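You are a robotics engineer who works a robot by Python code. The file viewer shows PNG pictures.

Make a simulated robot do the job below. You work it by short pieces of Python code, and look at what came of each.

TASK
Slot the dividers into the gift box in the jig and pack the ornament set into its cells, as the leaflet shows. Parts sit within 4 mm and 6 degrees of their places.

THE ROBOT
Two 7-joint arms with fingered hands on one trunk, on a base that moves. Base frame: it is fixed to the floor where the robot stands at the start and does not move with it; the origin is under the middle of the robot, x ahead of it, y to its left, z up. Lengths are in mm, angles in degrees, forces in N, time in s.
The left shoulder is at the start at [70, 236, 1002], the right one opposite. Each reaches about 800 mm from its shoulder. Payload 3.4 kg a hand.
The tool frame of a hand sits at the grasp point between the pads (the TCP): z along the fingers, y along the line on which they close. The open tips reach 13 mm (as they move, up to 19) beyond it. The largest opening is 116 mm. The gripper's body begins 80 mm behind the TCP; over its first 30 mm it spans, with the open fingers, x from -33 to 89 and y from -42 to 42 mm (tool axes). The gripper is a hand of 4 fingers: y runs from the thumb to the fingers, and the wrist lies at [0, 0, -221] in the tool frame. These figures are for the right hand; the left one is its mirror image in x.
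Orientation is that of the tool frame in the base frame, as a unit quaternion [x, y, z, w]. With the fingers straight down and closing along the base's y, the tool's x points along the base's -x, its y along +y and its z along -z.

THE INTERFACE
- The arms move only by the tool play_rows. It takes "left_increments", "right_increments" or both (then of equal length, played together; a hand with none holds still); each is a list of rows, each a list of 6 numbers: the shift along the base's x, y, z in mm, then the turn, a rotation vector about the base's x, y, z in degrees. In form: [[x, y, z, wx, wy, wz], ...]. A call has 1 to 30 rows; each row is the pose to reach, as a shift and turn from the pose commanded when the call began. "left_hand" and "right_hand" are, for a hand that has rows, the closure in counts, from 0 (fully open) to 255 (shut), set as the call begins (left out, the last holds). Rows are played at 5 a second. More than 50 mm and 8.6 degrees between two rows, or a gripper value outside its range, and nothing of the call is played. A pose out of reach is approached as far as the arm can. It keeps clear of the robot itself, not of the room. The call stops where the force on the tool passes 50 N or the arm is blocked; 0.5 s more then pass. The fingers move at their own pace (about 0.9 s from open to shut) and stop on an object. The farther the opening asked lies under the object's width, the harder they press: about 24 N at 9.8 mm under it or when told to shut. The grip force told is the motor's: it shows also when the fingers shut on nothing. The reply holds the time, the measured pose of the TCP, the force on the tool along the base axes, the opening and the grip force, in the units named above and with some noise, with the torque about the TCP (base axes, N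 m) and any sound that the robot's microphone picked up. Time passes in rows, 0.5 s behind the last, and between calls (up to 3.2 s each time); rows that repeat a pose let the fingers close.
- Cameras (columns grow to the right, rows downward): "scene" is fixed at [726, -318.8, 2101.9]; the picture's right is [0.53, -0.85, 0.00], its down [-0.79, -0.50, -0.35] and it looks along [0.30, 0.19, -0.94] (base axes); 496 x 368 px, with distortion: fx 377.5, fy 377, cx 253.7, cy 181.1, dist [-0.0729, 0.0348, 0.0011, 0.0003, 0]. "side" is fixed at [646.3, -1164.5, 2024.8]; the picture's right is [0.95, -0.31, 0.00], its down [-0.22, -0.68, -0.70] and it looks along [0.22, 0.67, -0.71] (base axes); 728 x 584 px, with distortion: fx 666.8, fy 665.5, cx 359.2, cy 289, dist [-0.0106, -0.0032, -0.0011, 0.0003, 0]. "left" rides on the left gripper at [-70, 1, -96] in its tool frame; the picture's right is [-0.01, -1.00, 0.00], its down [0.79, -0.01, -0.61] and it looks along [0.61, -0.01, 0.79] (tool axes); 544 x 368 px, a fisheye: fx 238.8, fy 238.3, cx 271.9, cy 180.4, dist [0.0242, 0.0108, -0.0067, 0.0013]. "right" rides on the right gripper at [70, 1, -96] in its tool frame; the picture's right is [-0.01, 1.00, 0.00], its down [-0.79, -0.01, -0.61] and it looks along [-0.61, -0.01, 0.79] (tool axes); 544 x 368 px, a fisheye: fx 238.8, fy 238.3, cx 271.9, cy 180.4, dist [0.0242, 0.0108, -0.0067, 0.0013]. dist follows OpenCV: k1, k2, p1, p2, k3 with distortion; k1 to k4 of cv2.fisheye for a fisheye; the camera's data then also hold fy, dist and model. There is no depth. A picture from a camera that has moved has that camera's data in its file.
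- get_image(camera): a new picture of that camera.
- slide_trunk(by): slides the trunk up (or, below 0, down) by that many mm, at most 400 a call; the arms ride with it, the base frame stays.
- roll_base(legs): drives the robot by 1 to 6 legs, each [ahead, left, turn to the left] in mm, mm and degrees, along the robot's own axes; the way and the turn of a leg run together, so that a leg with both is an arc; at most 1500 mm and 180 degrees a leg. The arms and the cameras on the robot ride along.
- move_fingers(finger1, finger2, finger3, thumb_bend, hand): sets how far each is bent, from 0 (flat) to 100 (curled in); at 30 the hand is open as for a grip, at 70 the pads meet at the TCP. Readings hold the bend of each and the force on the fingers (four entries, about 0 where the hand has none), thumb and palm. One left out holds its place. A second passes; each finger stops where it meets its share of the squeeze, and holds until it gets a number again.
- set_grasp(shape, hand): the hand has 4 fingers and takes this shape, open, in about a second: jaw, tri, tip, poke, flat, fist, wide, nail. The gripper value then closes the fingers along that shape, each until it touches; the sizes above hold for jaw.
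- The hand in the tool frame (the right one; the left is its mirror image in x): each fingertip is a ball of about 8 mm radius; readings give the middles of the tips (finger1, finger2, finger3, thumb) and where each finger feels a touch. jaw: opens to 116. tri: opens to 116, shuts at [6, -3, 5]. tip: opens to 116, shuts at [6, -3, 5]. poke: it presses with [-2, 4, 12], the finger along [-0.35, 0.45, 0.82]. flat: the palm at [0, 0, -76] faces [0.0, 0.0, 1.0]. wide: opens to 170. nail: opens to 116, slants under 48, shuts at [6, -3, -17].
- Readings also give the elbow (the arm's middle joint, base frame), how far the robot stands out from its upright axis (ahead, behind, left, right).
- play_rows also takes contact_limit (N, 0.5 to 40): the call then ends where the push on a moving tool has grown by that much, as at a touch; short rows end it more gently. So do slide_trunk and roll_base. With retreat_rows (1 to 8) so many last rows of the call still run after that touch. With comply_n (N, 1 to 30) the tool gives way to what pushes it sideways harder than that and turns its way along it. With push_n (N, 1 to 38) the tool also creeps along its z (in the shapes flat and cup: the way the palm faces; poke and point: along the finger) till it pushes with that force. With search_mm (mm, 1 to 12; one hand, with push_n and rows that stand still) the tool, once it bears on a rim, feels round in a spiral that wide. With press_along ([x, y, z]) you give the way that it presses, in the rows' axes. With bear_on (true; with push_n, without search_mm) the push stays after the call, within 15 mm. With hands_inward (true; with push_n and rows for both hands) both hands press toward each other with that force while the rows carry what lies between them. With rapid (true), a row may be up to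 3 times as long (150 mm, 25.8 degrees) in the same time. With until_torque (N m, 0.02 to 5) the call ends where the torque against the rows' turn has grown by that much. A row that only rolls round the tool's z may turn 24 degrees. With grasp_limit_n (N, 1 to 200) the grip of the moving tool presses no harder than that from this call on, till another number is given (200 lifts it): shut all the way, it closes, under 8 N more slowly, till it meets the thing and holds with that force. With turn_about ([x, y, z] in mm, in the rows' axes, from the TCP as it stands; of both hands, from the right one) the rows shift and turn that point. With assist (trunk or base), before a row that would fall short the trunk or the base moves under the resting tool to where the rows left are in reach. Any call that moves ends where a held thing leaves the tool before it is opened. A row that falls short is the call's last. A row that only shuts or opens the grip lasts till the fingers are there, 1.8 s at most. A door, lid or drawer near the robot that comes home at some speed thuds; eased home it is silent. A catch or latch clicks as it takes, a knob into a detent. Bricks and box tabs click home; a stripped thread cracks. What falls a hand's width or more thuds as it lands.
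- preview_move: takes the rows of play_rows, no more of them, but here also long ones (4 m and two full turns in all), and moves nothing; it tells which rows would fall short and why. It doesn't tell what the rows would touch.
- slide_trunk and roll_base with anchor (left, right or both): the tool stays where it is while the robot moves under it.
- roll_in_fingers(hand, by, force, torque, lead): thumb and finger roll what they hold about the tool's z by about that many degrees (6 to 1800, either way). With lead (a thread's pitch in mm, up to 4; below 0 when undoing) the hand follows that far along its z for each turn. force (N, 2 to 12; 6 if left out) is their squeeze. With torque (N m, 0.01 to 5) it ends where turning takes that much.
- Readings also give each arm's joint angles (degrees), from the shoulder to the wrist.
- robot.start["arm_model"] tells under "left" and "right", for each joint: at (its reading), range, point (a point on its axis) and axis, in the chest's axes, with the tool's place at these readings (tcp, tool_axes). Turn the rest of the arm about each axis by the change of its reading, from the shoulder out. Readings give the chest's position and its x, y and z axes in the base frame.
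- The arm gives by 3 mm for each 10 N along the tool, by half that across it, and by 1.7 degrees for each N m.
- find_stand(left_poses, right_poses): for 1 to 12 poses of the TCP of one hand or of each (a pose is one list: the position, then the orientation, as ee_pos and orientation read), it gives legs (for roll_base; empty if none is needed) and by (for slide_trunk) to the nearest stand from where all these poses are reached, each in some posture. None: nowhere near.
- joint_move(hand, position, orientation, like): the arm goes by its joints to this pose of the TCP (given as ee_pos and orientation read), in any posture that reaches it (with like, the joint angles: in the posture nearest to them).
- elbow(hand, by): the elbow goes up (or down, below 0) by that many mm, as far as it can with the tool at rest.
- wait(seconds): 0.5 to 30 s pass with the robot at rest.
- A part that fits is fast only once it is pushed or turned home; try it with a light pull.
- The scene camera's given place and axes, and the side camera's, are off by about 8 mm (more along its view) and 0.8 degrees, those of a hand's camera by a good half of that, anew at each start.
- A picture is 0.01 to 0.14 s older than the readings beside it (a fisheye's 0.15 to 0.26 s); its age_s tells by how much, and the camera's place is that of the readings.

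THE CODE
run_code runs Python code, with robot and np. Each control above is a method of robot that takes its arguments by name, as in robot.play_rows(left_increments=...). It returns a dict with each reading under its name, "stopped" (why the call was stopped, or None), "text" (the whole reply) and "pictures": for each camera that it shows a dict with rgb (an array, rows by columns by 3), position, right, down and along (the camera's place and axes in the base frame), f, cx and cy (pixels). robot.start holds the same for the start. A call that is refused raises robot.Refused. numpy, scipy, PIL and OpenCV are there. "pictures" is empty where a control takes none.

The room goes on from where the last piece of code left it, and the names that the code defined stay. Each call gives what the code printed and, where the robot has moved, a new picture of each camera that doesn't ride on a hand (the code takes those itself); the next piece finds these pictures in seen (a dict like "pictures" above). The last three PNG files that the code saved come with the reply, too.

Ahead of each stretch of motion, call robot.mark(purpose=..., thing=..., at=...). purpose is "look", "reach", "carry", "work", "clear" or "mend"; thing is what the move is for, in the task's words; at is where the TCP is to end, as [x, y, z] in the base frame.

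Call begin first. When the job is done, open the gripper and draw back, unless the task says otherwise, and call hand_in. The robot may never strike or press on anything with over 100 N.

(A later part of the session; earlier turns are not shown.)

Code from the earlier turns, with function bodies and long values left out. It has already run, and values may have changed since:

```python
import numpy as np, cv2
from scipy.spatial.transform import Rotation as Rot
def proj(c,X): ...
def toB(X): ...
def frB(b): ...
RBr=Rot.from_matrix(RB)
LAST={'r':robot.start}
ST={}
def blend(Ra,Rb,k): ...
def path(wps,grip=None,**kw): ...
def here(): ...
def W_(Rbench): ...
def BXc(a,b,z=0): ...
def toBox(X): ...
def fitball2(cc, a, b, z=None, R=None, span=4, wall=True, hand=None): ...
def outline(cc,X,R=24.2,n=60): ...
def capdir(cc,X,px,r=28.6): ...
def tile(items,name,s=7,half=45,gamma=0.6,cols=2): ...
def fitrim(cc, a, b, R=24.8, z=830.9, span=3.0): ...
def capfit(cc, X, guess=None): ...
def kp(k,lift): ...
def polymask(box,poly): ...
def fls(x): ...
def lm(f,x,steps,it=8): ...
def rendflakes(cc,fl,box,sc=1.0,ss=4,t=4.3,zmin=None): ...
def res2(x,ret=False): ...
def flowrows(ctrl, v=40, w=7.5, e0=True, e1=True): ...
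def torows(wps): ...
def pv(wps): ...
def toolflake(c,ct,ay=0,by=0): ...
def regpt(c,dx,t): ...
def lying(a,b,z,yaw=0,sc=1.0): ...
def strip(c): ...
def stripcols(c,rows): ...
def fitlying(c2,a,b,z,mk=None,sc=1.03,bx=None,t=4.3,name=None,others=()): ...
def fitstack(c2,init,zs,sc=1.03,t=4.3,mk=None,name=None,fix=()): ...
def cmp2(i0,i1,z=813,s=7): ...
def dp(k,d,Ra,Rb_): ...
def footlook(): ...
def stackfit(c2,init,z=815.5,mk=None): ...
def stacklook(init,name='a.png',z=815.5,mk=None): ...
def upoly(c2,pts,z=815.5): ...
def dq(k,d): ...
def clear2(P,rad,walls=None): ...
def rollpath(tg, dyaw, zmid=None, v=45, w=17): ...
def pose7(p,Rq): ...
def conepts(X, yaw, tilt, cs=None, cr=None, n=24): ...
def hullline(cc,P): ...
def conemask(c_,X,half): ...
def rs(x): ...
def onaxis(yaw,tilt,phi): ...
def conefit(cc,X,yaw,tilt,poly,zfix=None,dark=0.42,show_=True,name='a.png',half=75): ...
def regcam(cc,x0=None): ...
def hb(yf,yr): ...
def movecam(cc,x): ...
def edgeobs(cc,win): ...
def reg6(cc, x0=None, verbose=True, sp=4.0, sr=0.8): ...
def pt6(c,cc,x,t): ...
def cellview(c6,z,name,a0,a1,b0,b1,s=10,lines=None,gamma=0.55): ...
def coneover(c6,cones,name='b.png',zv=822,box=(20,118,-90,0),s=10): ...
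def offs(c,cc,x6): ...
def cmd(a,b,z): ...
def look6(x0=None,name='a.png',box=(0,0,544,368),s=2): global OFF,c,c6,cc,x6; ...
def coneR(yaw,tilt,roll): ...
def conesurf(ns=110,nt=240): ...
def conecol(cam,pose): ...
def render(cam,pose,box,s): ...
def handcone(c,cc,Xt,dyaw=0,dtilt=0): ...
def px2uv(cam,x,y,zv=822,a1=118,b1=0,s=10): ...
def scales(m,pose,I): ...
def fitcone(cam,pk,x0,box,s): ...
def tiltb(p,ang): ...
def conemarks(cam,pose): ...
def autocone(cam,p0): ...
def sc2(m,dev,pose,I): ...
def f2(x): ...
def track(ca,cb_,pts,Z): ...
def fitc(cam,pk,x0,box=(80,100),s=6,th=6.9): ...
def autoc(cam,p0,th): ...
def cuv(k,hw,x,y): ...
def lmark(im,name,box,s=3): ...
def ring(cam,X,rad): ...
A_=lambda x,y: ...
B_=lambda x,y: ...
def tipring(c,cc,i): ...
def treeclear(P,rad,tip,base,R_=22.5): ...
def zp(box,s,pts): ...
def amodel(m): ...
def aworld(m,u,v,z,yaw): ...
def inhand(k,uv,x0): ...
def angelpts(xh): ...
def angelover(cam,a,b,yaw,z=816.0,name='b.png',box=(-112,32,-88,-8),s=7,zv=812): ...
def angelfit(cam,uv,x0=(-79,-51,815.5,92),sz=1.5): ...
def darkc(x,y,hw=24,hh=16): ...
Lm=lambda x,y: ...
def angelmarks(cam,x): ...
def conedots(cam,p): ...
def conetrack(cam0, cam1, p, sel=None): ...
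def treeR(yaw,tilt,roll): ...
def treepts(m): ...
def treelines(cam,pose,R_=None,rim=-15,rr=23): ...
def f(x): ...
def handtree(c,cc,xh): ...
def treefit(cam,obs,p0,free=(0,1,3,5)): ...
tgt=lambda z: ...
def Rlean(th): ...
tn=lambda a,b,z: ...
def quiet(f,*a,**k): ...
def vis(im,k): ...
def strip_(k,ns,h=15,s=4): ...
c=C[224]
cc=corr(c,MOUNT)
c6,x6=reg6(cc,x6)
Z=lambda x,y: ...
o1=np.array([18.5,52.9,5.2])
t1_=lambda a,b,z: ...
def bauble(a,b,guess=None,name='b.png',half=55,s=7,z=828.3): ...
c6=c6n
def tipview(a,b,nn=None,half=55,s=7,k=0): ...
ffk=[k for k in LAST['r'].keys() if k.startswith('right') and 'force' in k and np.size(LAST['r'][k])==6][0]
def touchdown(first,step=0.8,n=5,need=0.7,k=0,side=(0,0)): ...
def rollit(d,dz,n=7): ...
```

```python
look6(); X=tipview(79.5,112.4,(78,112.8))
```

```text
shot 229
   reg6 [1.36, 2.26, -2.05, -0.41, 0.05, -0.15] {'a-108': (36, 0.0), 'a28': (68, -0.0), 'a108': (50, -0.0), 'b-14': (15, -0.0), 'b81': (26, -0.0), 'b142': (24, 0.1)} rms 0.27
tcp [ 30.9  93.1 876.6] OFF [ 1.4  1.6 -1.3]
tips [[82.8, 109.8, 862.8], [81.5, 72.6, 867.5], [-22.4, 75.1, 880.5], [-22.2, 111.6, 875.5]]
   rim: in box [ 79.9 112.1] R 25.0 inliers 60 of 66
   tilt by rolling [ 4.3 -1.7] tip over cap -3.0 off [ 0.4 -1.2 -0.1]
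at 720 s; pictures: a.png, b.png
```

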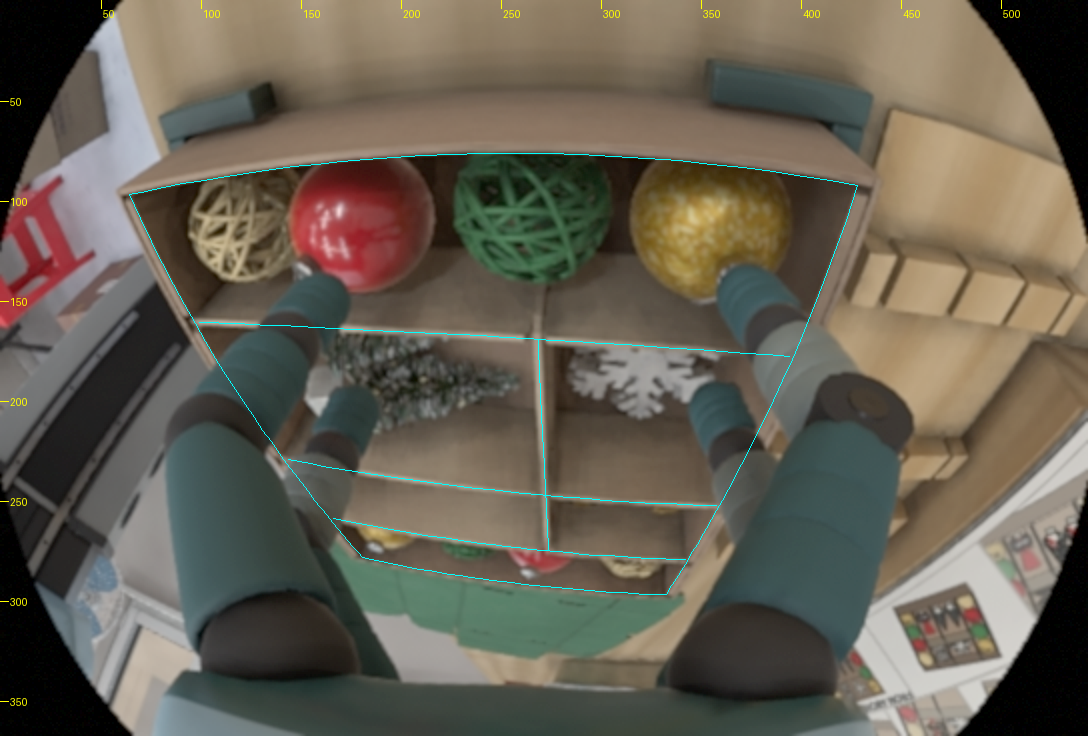

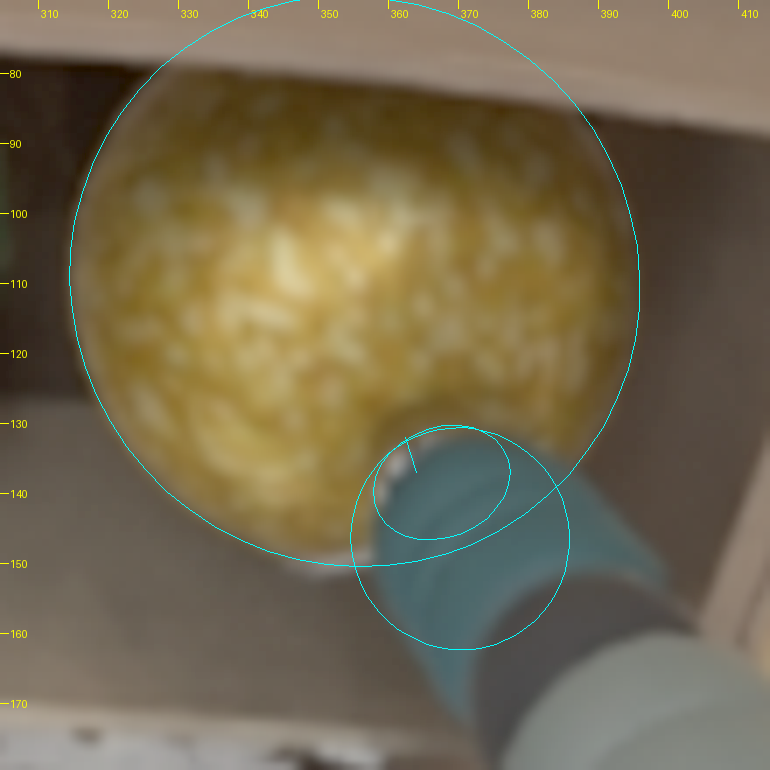

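```python
r=rollit((-1.7,1.2),0.3,n=2)
```

```text
[2.1 0.  0.1 0.  0.  0. ] [[20.0, 53.1, 11.4], None, None, None] None
at 721 s; pictures: scene, side
```

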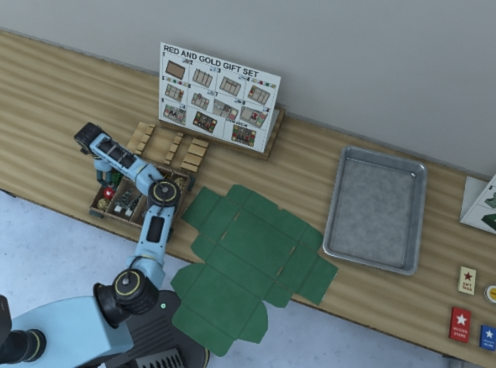

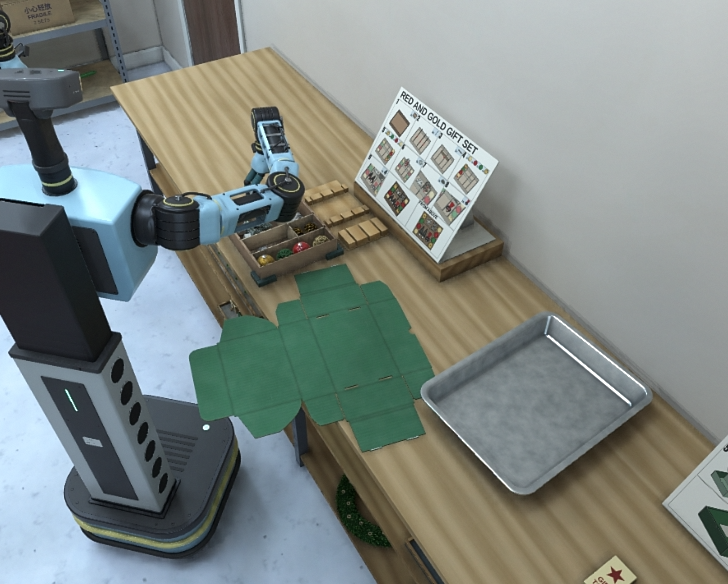

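```python
look6(); X=tipview(79.2,112.6,(78,112.8))
```

```text
shot 230
   reg6 [0.51, 2.17, -1.68, -0.33, 0.05, -0.09] {'a-108': (38, -0.0), 'a28': (68, 0.1), 'a108': (51, -0.1), 'b-14': (15, 0.0), 'b81': (28, -0.1), 'b142': (30, 0.1)} rms 0.31
tcp [ 27.7  95.3 876.4] OFF [ 0.1  2.2 -1.5]
tips [[79.6, 112.1, 862.6], [78.3, 74.8, 867.3], [-25.6, 77.3, 880.2], [-25.4, 113.8, 875.2]]
   rim: in box [ 78.2 113.1] R 25.0 inliers 58 of 62
   tilt by rolling [0.4 0.7] tip over cap -3.4 off [ 1.2 -1.5  0. ]
at 721 s; pictures: a.png, b.png
```

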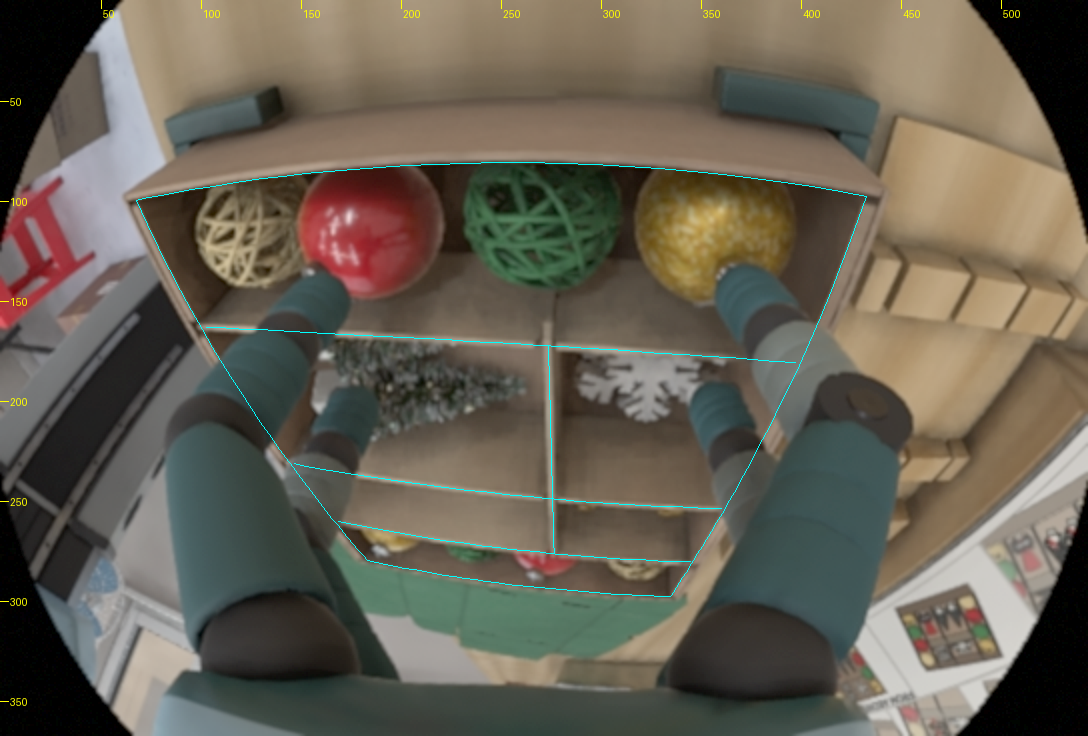

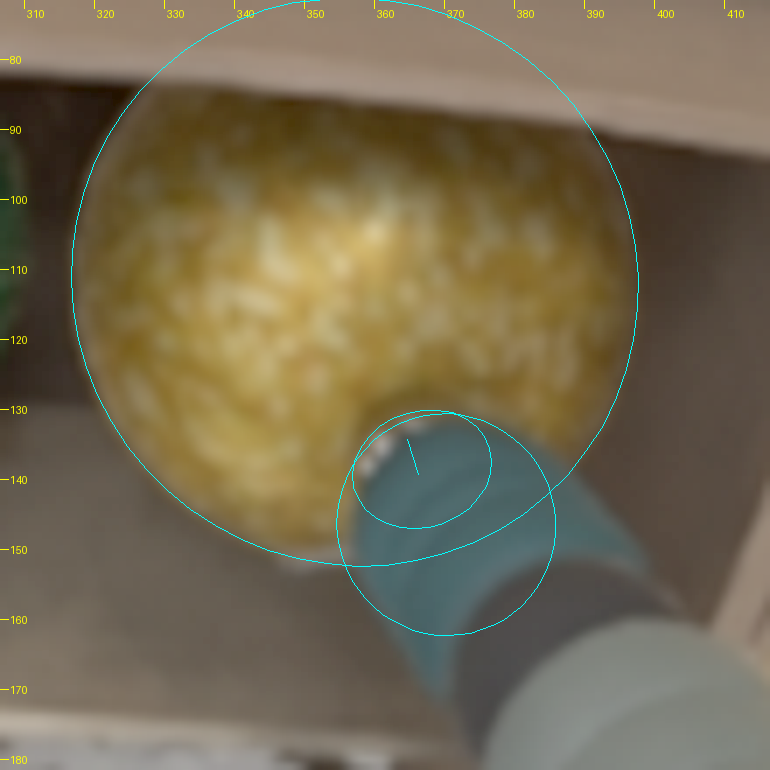

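```python
r=rollit((1.7,-0.5),0.5,n=2)
```

```text
[1.2 0.  0.1 0.  0.  0. ] [[20.4, 53.9, 10.5], None, None, None] None
at 721 s; pictures: scene, side
```

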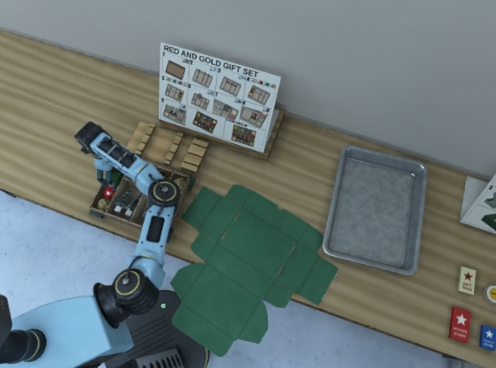

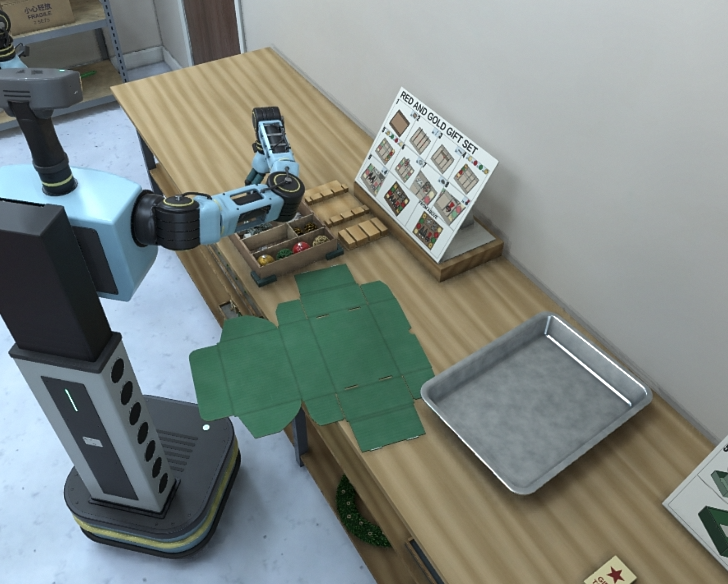

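```python
look6(); X=tipview(79.2,112.6,(78,112.8))
```

```text
shot 231
   reg6 [-0.01, 2.71, -3.16, -0.41, 0.14, -0.11] {'a-108': (37, -0.0), 'a28': (68, 0.1), 'a108': (51, -0.0), 'b-14': (14, 0.0), 'b81': (27, -0.1), 'b142': (29, 0.1)} rms 0.31
tcp [ 28.8  95.1 876.3] OFF [-0.5  2.4 -2.3]
tips [[80.7, 111.8, 862.3], [79.4, 74.6, 867.1], [-24.5, 77.1, 880.3], [-24.3, 113.6, 875.3]]
   rim: in box [ 78.7 113.2] R 25.0 inliers 62 of 64
   tilt by rolling [1.6 0.9] tip over cap -3.6 off [ 1.  -1.9  0. ]
at 721 s; pictures: a.png, b.png
```

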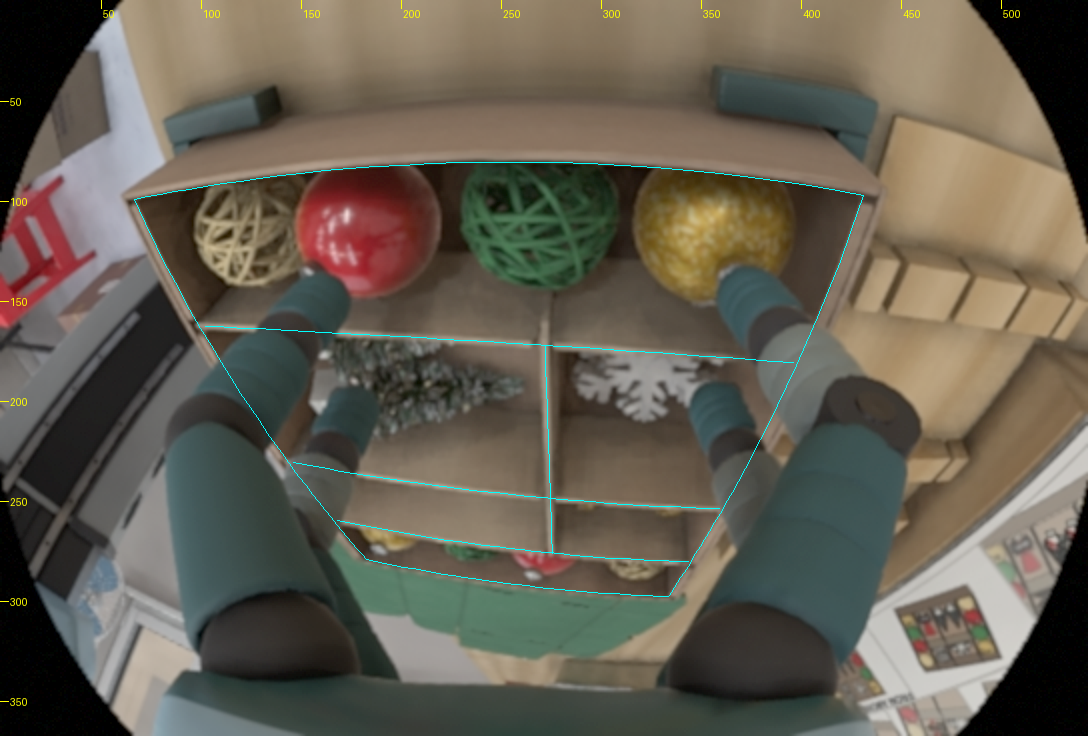

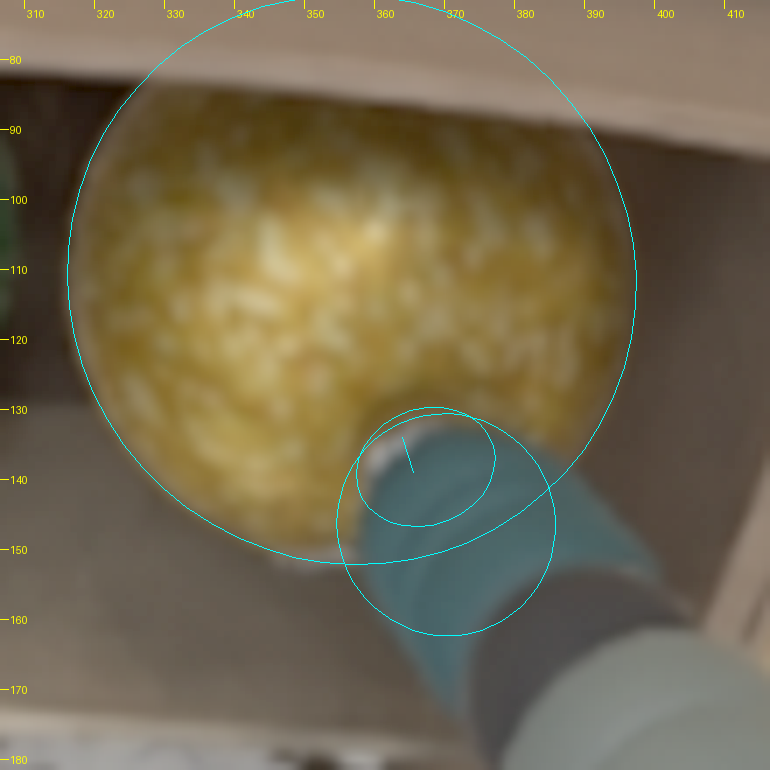

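```python
p0=here(); d=np.array([1.6,-0.9,0])
r=path([(p0+q,ST['cR']) for q in (d*0.5,d,d,d+[0,0,0.8],d+[0,0,1.8],d+[0,0,4],d+[0,0,9],d+[0,0,14])])
```

```text
t 723.5 stop None | est [947.4 132.8 891.7] [-90.0, -6.99, -7.04] meas [947.4 133.  891.3] F [ 0.7 -0.1  0.5] M [-0.0, 0.03, 0.03] gap 91.6 grip 0.1 ff [0.1, 0.0, 0.1, 0.0, 0.1, 0.0]
   tips [[18.5, 52.9, 5.2], [-19.0, 51.7, 5.5], [-18.5, -53.0, 4.9], [18.4, -52.9, 5.1]] q [70.7, 38.3, -63.5, 71.9, 76.1, -106.8, 76.5] chest 1138.6 base [387.2 -71.9] 46.0
at 724 s; pictures: scene, side
```

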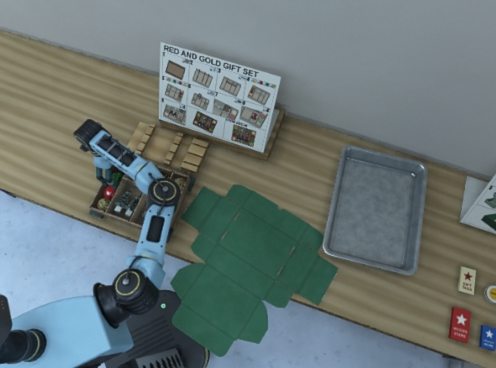

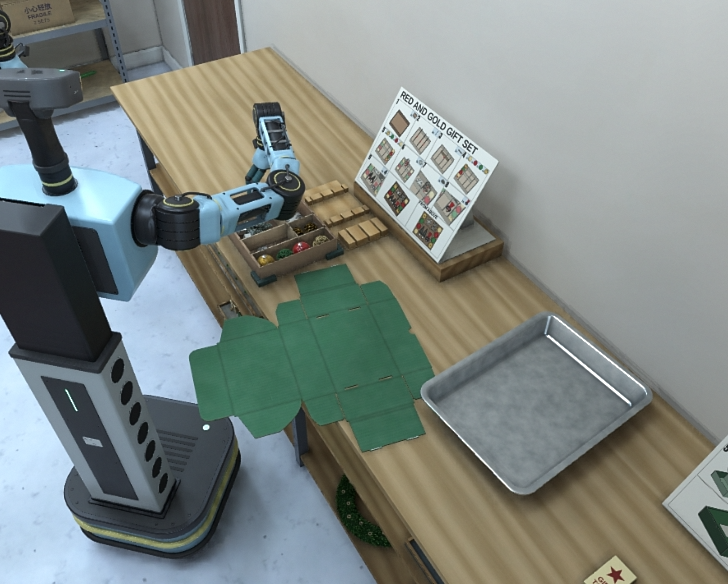

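```python
def bauble(a,b,guess=None,name='b.png',half=55,s=7,z=828.3,h=29.5,show_=True):
    X,e=fitrim(c6,a,b,z=z); px=capfit(c6,X,guess); n=capdir(c6,X,px,h); print('   cap at',toBox(X+n*h).round(1),'px',px.round(1),'upright at',(toBox(X)[:2]-25*np.arcsin(n[:2])).round(1))
    e1=np.cross(n,[1,0,0]); e1/=np.linalg.norm(e1); e2=np.cross(n,e1); t=np.linspace(0,2*np.pi,30)[:,None]
    if show_: tile([(c6,X+[0,0,14],[outline(c6,X,25),proj(c6,frB(X+n*h+5.3*(np.cos(t)*e1+np.sin(t)*e2))),proj(c6,frB([X+[0,0,25],X+[0,0,h]]))])],name,s=s,half=half,cols=1)
    return X,n
look6(); Xg,ng=bauble(79.5,112.7)
```

```text
shot 232
   reg6 [1.56, 2.15, -3.96, -0.41, 0.13, -0.09] {'a-108': (36, 0.1), 'a28': (68, -0.0), 'a108': (42, -0.1), 'b-14': (26, -0.1), 'b81': (31, 0.0), 'b142': (27, 0.1)} rms 0.22
tcp [ 32.   93.9 888.4] OFF [ 1.2  1.8 -3.8]
tips [[83.9, 110.6, 874.4], [82.6, 73.4, 879.1], [-21.2, 75.8, 892.5], [-21.1, 112.4, 887.5]]
   rim: in box [ 80.  112.3] R 25.0 inliers 70 of 72
   cap tilt toward u 5.1, toward v -3.5
   cap at [ 82.6 110.5 857.6] px [362.2 128.7] upright at [ 77.7 113.8]
at 724 s; pictures: a.png, b.png
```

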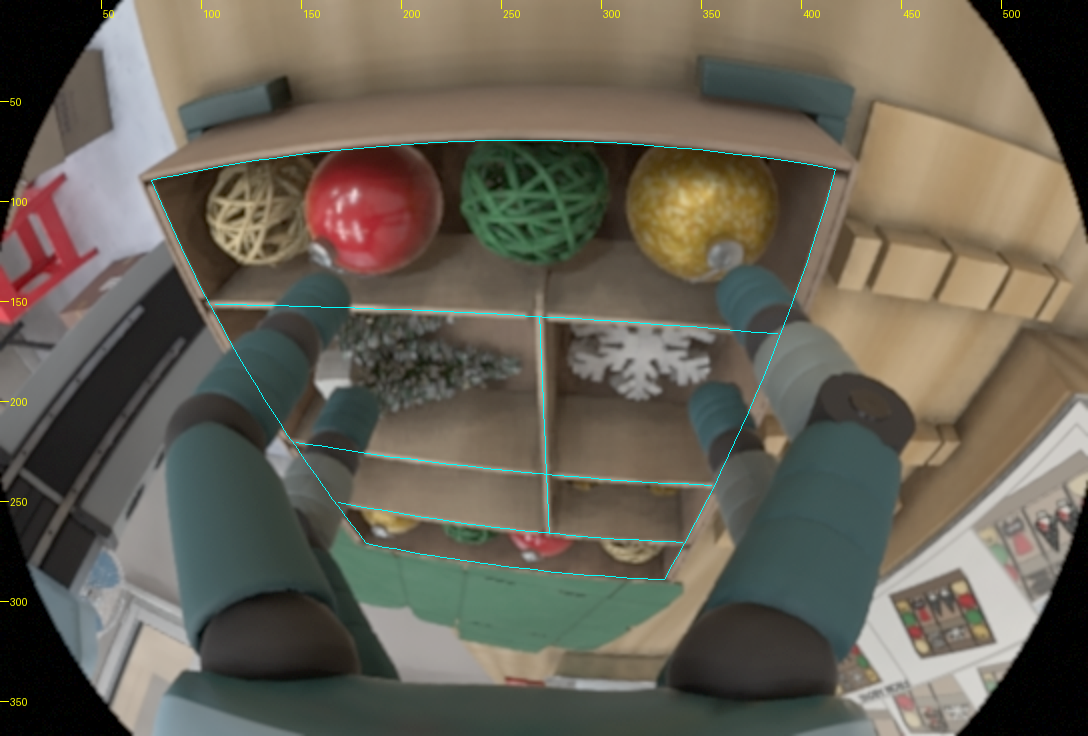

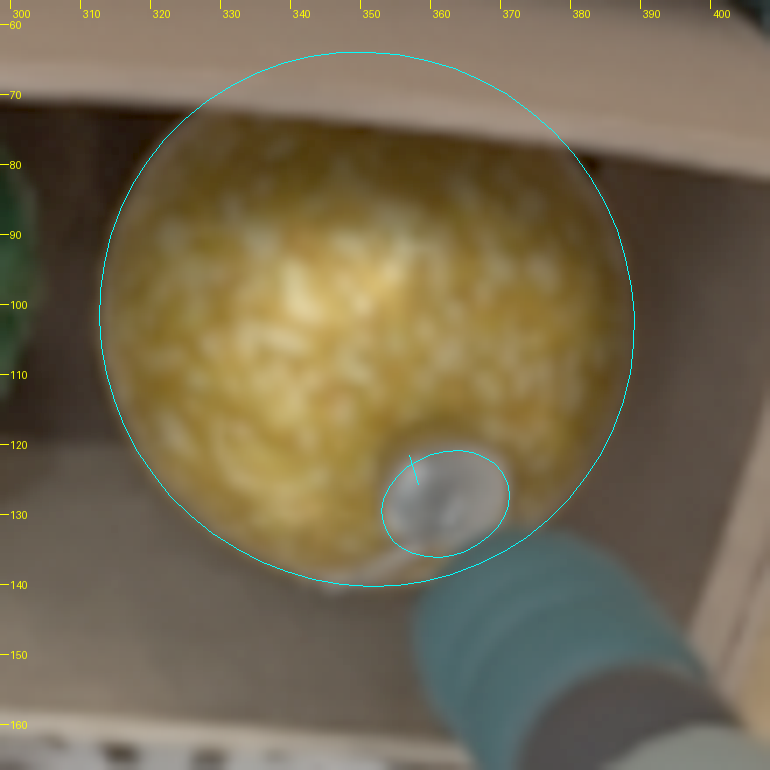

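```python
GOLD=[(723.5,toBox(Xg)[:2].copy())]
RT_=Rot.from_euler('x',-7,degrees=True)*Rlean(-7); oT=np.array([18.4,-52.9,5.1])
tT=lambda a,b,z: BXc(*(np.array([a,b,z])-np.array([1.2,1.8,-2.2])))-RT_.apply(oT)
p0=here(); R0=ST['cR']; R1=W_(RT_); hv=tT(-43.9,104.1,869)
robot.mark(purpose='mend',thing='red bauble',at=[float(v) for v in frB(tT(-43.9,104.1,862))])
wps=flowrows([((p0+hv)/2+[0,0,6],blend(R0,R1,0.4)),(hv+[0,0,8],R1),(hv,R1)],v=12,w=4)
for p_,Rw in wps: print([np.round((RBr.inv()*Rw).apply(t)+toBox(p_)+[1.2,1.8,-2.2]).tolist() for t in (o1,oT)])
r=path(wps)
```

```text
[[81.0, 110.0, 878.0], [-24.0, 111.0, 888.0]]
[[76.0, 109.0, 881.0], [-29.0, 110.0, 887.0]]
[[70.0, 108.0, 885.0], [-36.0, 107.0, 884.0]]
[[65.0, 106.0, 887.0], [-41.0, 105.0, 879.0]]
[[61.0, 106.0, 885.0], [-44.0, 104.0, 872.0]]
[[61.0, 106.0, 882.0], [-44.0, 104.0, 869.0]]
t 725.2 stop None | est [924.4 125.4 885.1] [-90.05, 6.89, -7.01] meas [924.9 125.2 885.2] F [ 0.6  0.1 -0.3] M [0.01, 0.01, 0.0] gap 91.6 grip 0.1 ff [0.0, 0.0, 0.0, 0.0, 0.1, 0.0]
   tips [[18.5, 52.9, 5.2], [-19.0, 51.7, 5.5], [-18.5, -53.0, 4.9], [18.4, -52.9, 5.1]] q [69.9, 43.7, -68.7, 92.0, 68.6, -104.3, 89.1] chest 1136.4 base [387.2 -71.9] 46.0
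at 725 s; pictures: scene, side
```

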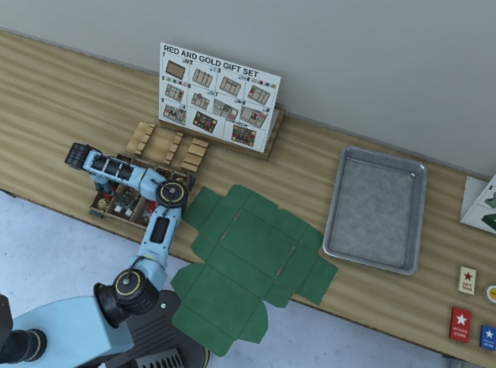

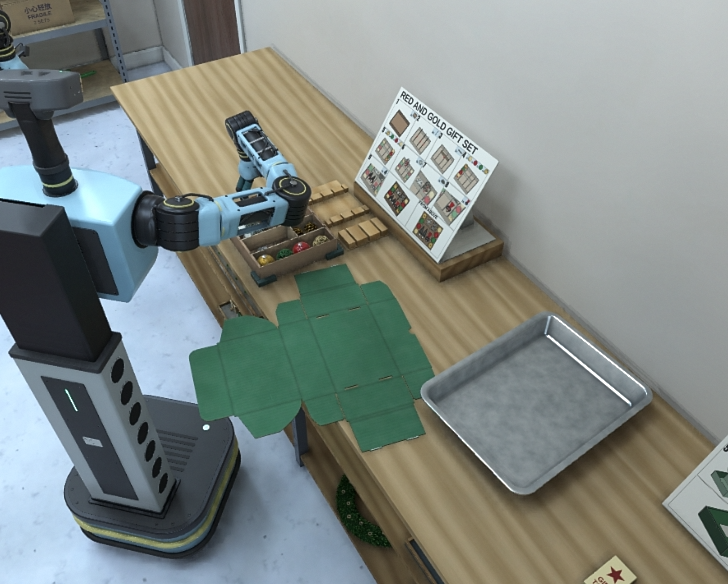

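```python
look6(); X=tipview(-33.5,108.4,(-25.1,111.6),k=3); Xg,ng=bauble(80,112.3,name='c.png'); fitball2(c6,25,113,z=827.6)
```

```text
shot 233
   reg6 [0.75, 2.12, -1.57, -0.23, -0.08, 0.08] {'a-108': (33, -0.1), 'a28': (61, 0.4), 'a108': (42, -0.2), 'b-14': (35, 0.0), 'b81': (26, -0.1), 'b142': (30, -0.0)} rms 0.22
tcp [  8.8  86.7 883.9] OFF [ 1.6  1.5 -1.1]
tips [[61.9, 105.3, 882.8], [60.8, 68.0, 887.1], [-43.2, 66.9, 875.0], [-43.1, 103.5, 870.2]]
   rim: in box [-33.7 108.7] R 25.0 inliers 83 of 87
   tilt by rolling [-19.8  -6.7] tip over cap 5.2 off [ 5.1 -0.1  1.8]
   rim: in box [ 80.  112.2] R 25.1 inliers 79 of 88
   cap tilt toward u 4.9, toward v -3.7
   cap at [ 82.5 110.3 857.6] px [384.1 113.7] upright at [ 77.8 113.8]
   ball [941.3 153.2 827.6] R 24.1 inliers 63 of 85
   in box [ 24.8 113. ] inliers 58 of 69 wanted 25 113
at 725 s; pictures: a.png, b.png, c.png
```

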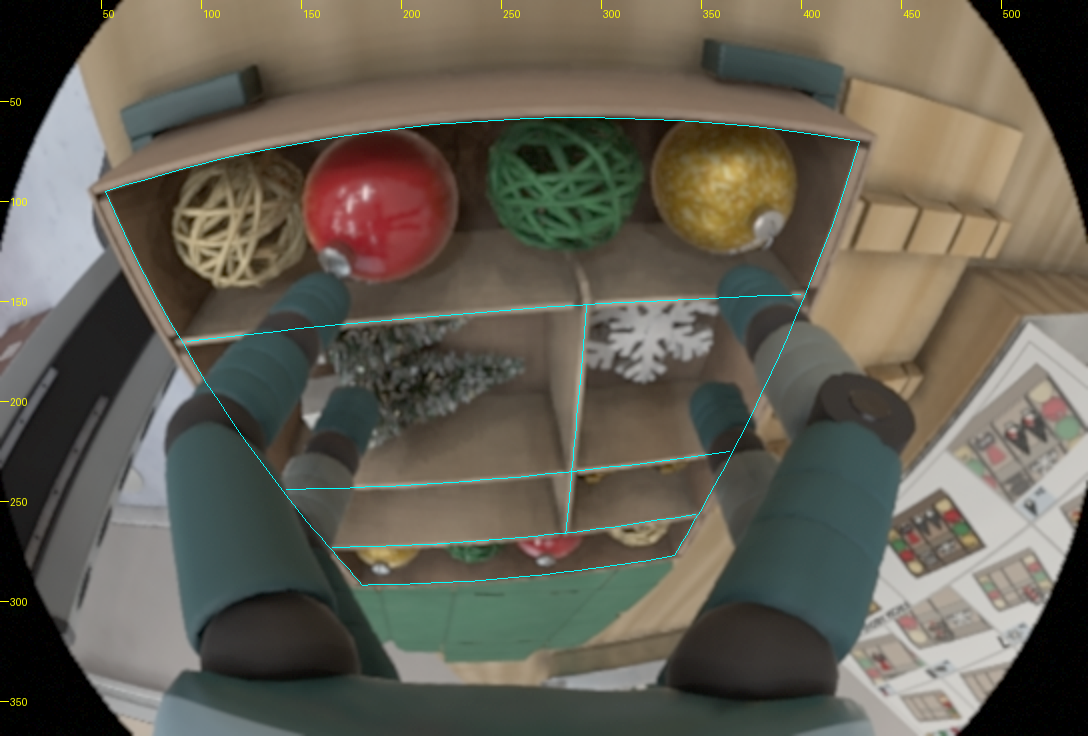

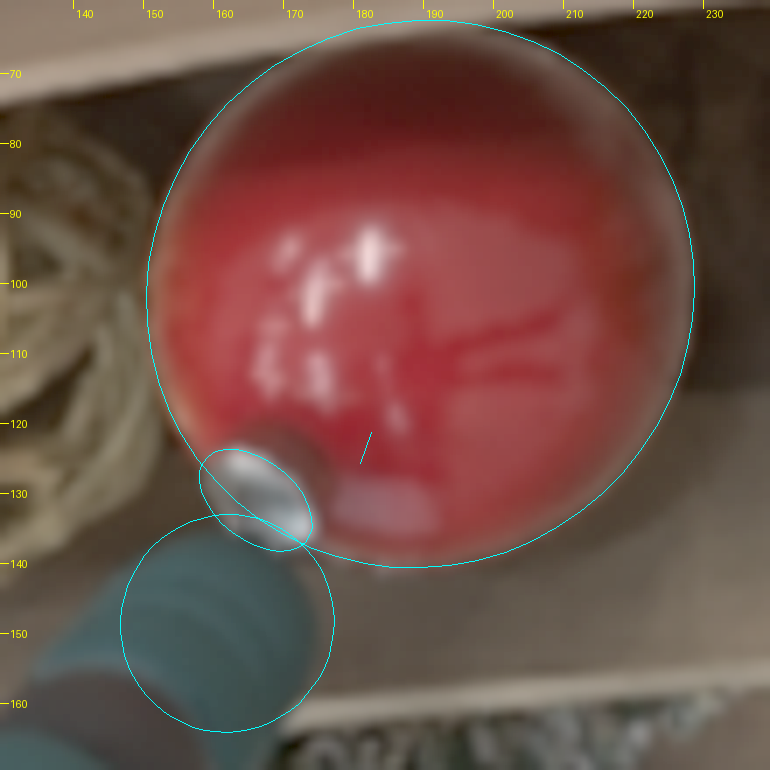

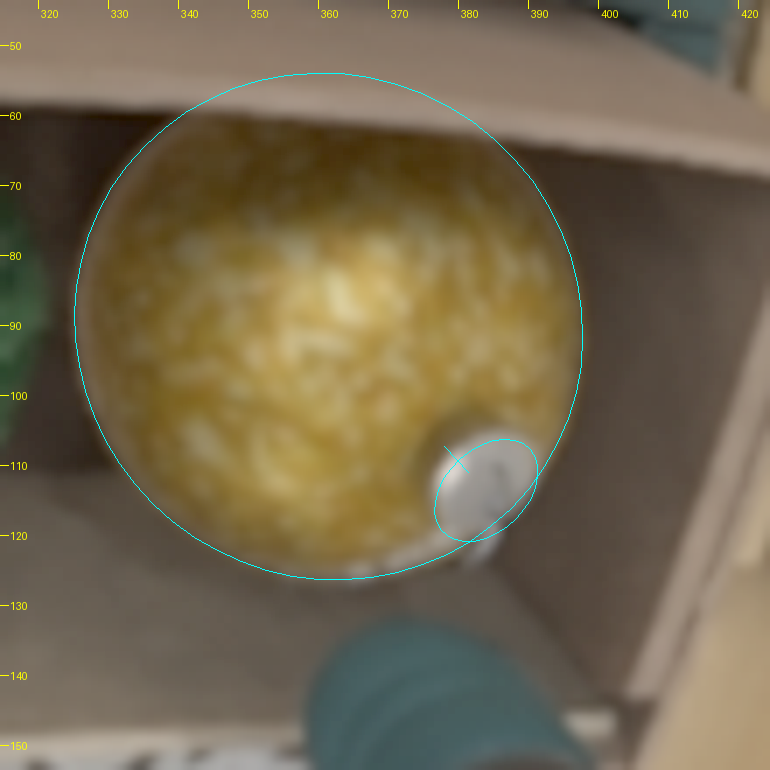

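```python
p0=here(); d=np.array([-1.0,0.8,-8.2])
r=path([(p0+d*f,ST['cR']) for f in ([0.7,0.7,0.4],[1,1,0.8],[1,1,1])],quiet=True); print(np.round(r[ffk],1),r.get('right_touch'))
if max(r[ffk])<0.7: r=touchdown(1.0,step=0.9,n=4)
```

```text
[0.  0.  0.  0.  0.2 0. ] None
876.2 [0.  0.  0.  0.  1.  0.1] [None, None, None, [19.8, -51.2, 11.8]]
at 727 s; pictures: scene, side
```

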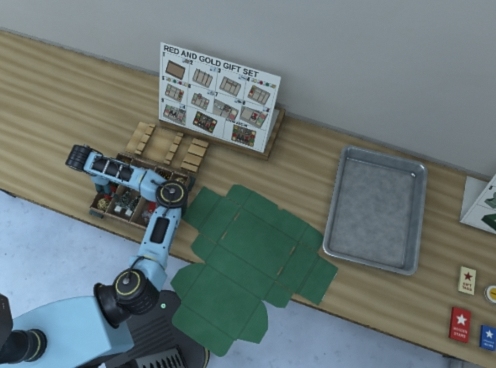

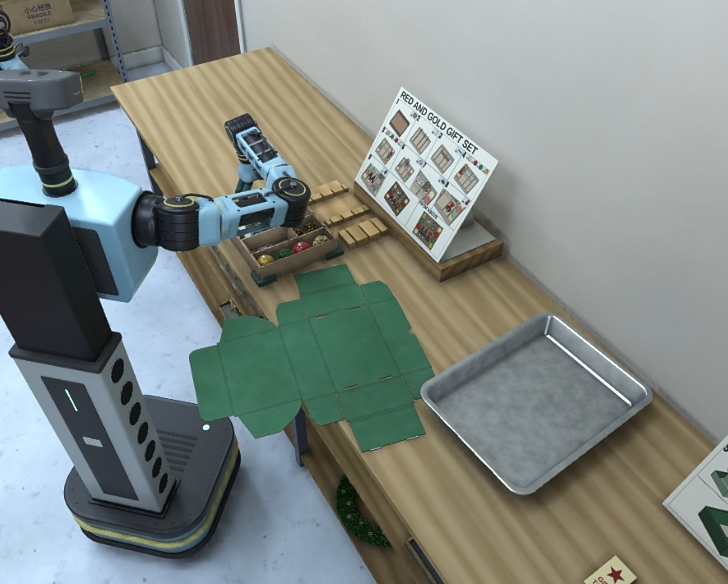

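```python
look6(); X=tipview(-33.5,108.4,(-25.1,111.6),k=3)
```

```text
shot 234
   reg6 [1.88, 1.41, -0.98, -0.31, 0.1, -0.06] {'a-108': (24, -0.0), 'a28': (63, 0.5), 'a108': (43, -0.4), 'b-14': (37, -0.2), 'b81': (21, 0.1), 'b142': (31, 0.0)} rms 0.23
tcp [  7.   87.1 875.7] OFF [ 1.4  1.1 -0.3]
tips [[60.2, 105.6, 874.4], [59.0, 68.3, 878.7], [-45.0, 67.3, 867.1], [-44.9, 103.9, 862.2]]
   rim: in box [-33.4 108.5] R 24.9 inliers 72 of 84
   tilt by rolling [-19.1  -7. ] tip over cap -1.6 off [ 0.3 -0.3  0.1]
at 727 s; pictures: a.png, b.png
```

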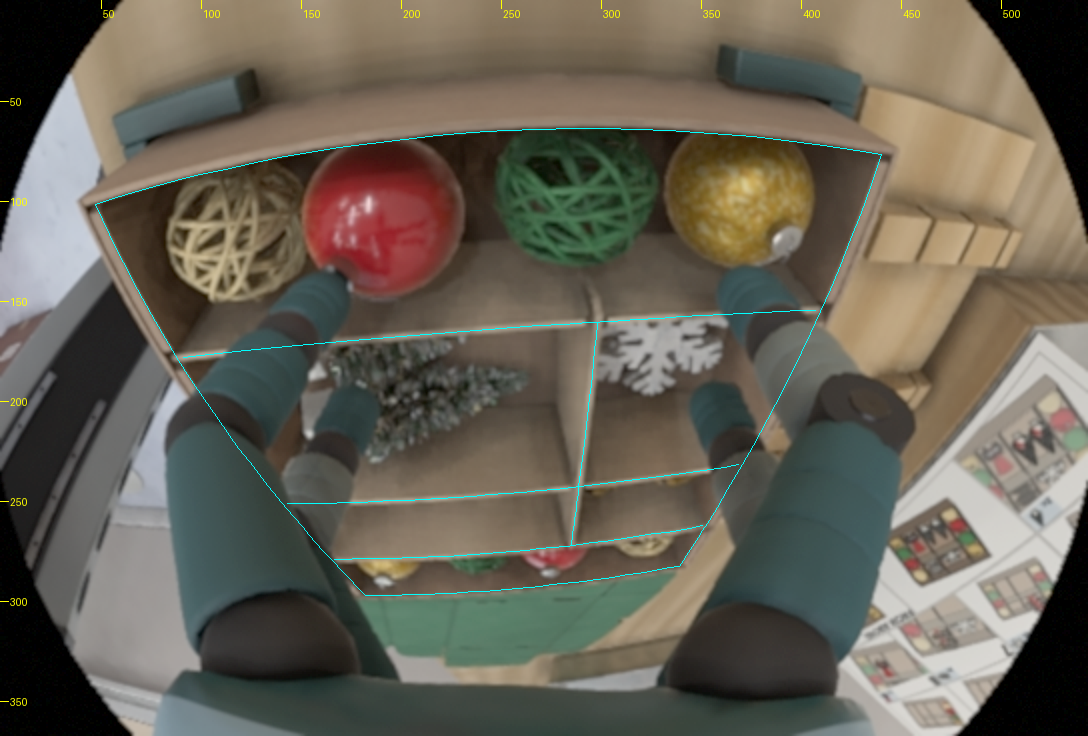

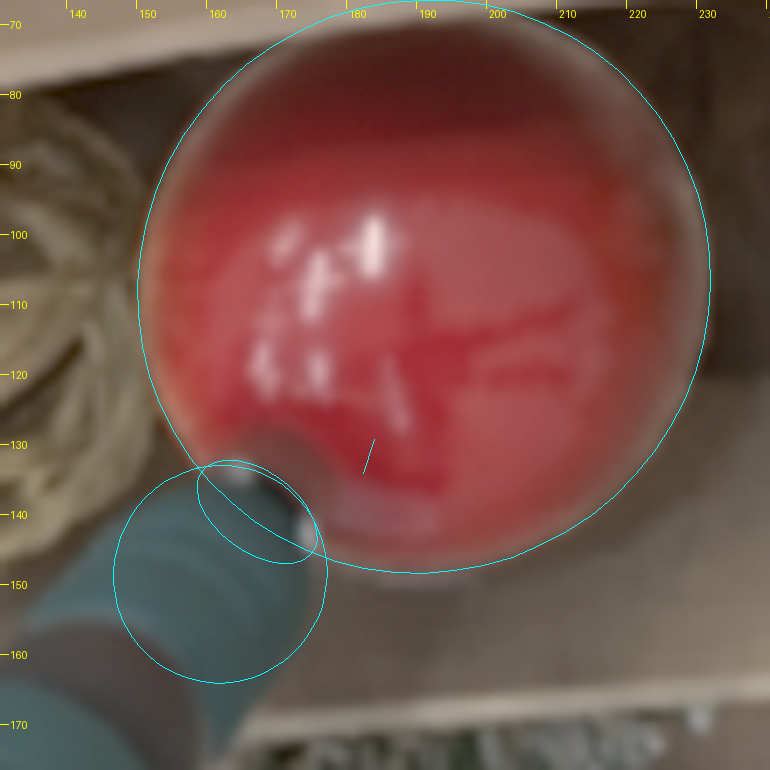

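```python
r=rollit((15.0,7.6),1.5,n=9)
```

```text
[0.  0.  0.1 0.  1.1 0. ] [None, None, None, [19.7, -52.9, 12.3]] None
at 729 s; pictures: scene, side
```

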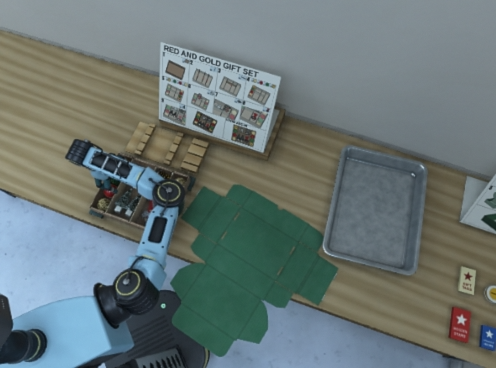

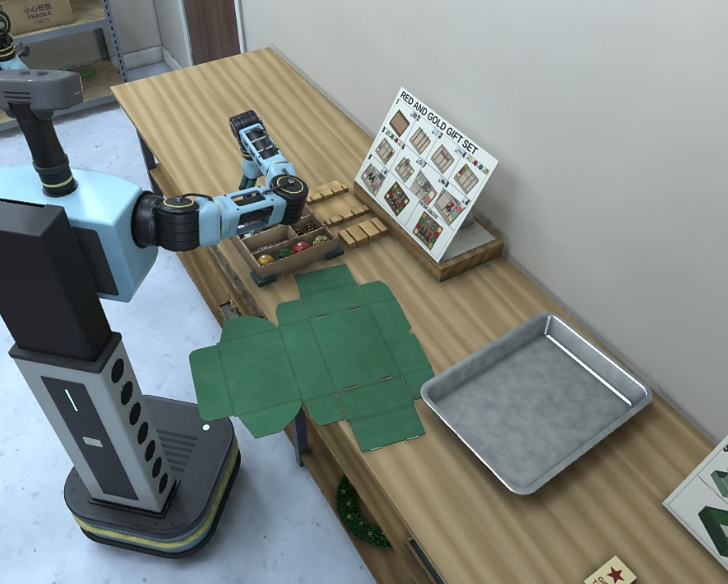

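```python
look6(); X=tipview(-26.3,112,(-25.1,111.9),k=3); fitrim(c6,80,112.3,z=828.3);
```

```text
shot 235
   reg6 [1.7, 2.44, -2.47, -0.3, 0.09, 0.05] {'a-108': (18, 0.0), 'a28': (59, 0.3), 'a108': (49, -0.4), 'b-14': (19, -0.2), 'b81': (26, 0.1), 'b142': (28, 0.1)} rms 0.31
tcp [ 21.6  95.7 876.3] OFF [ 1.2  2.1 -1.6]
tips [[74.7, 114.3, 875.0], [73.6, 77.0, 879.3], [-30.5, 75.9, 867.7], [-30.9, 113.5, 862.5]]
   rim: in box [-26.9 112.8] R 25.0 inliers 66 of 66
   tilt by rolling [-4.2  2.1] tip over cap -3.3 off [-1.5 -0.5 -0.1]
   rim: in box [ 79.7 112.6] R 25.0 inliers 68 of 70
at 729 s; pictures: a.png, b.png
```

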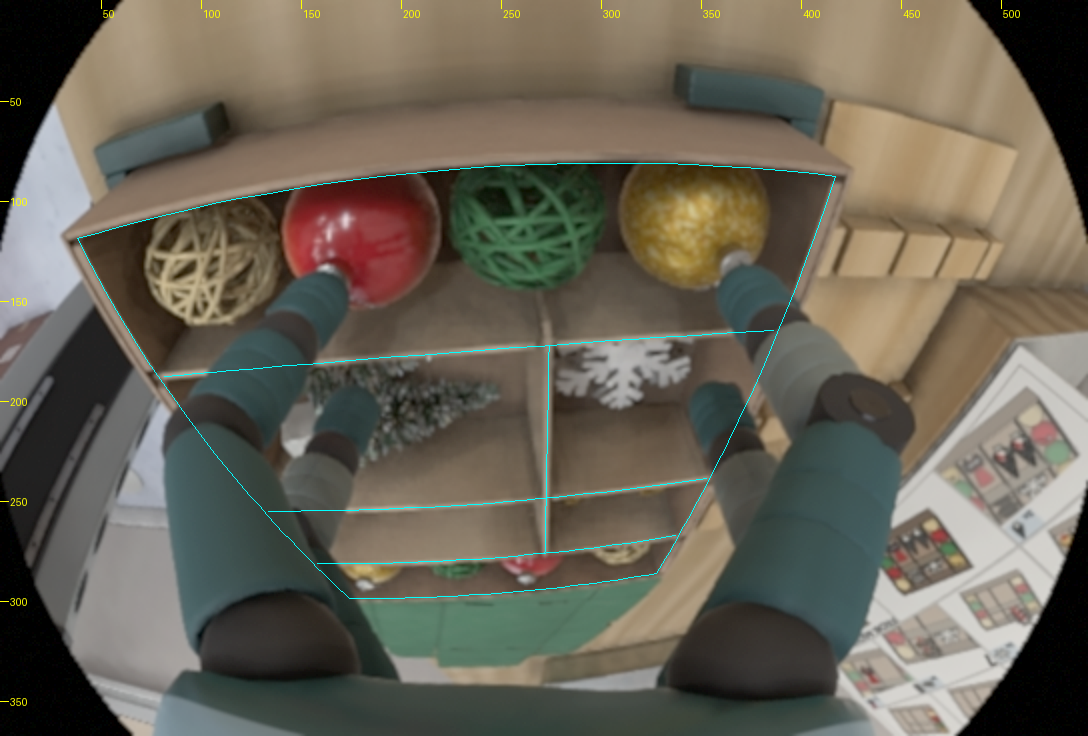

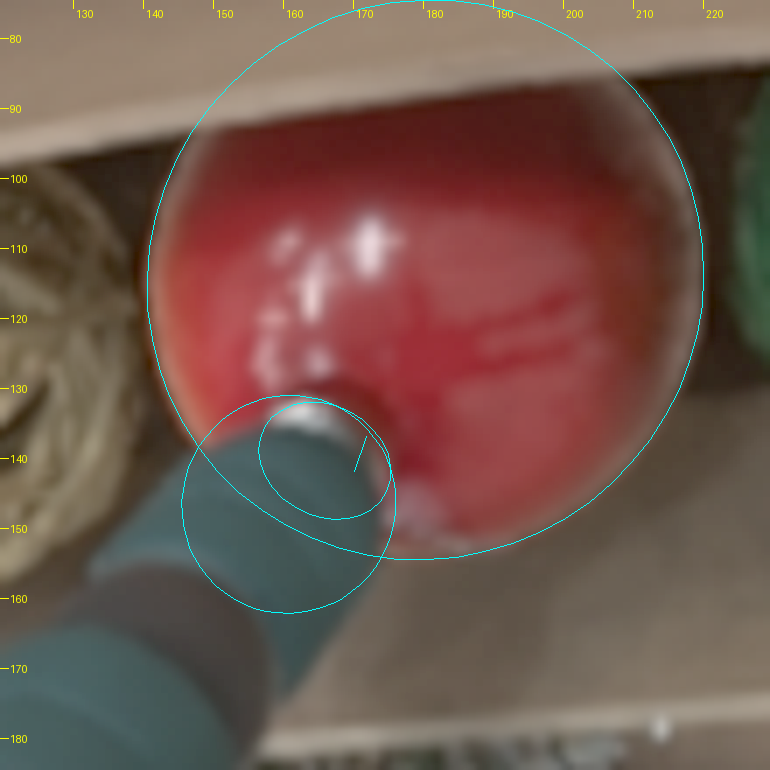

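```python
p0=here(); d=np.array([2.2,-1.0,0])
r=path([(p0+q,ST['cR']) for q in (d*0.5,d,d,d+[0,0,0.8],d+[0,0,1.8],d+[0,0,4],d+[0,0,9],d+[0,0,14])])
```

```text
t 731.0 stop None | est [938.3 132.1 890.9] [-89.97, 6.85, -6.98] meas [937.9 131.6 890.5] F [ 0.   0.2 -0.3] M [0.02, 0.01, 0.0] gap 92.0 grip 0.1 ff [0.0, 0.1, 0.0, 0.1, 0.0, 0.0]
   tips [[18.5, 52.9, 5.2], [-19.0, 51.7, 5.5], [-18.5, -53.0, 4.9], [17.5, -53.5, 4.3]] q [71.0, 42.0, -68.1, 87.6, 68.1, -104.6, 86.2] chest 1136.4 base [387.2 -71.9] 46.0
at 731 s; pictures: scene, side
```

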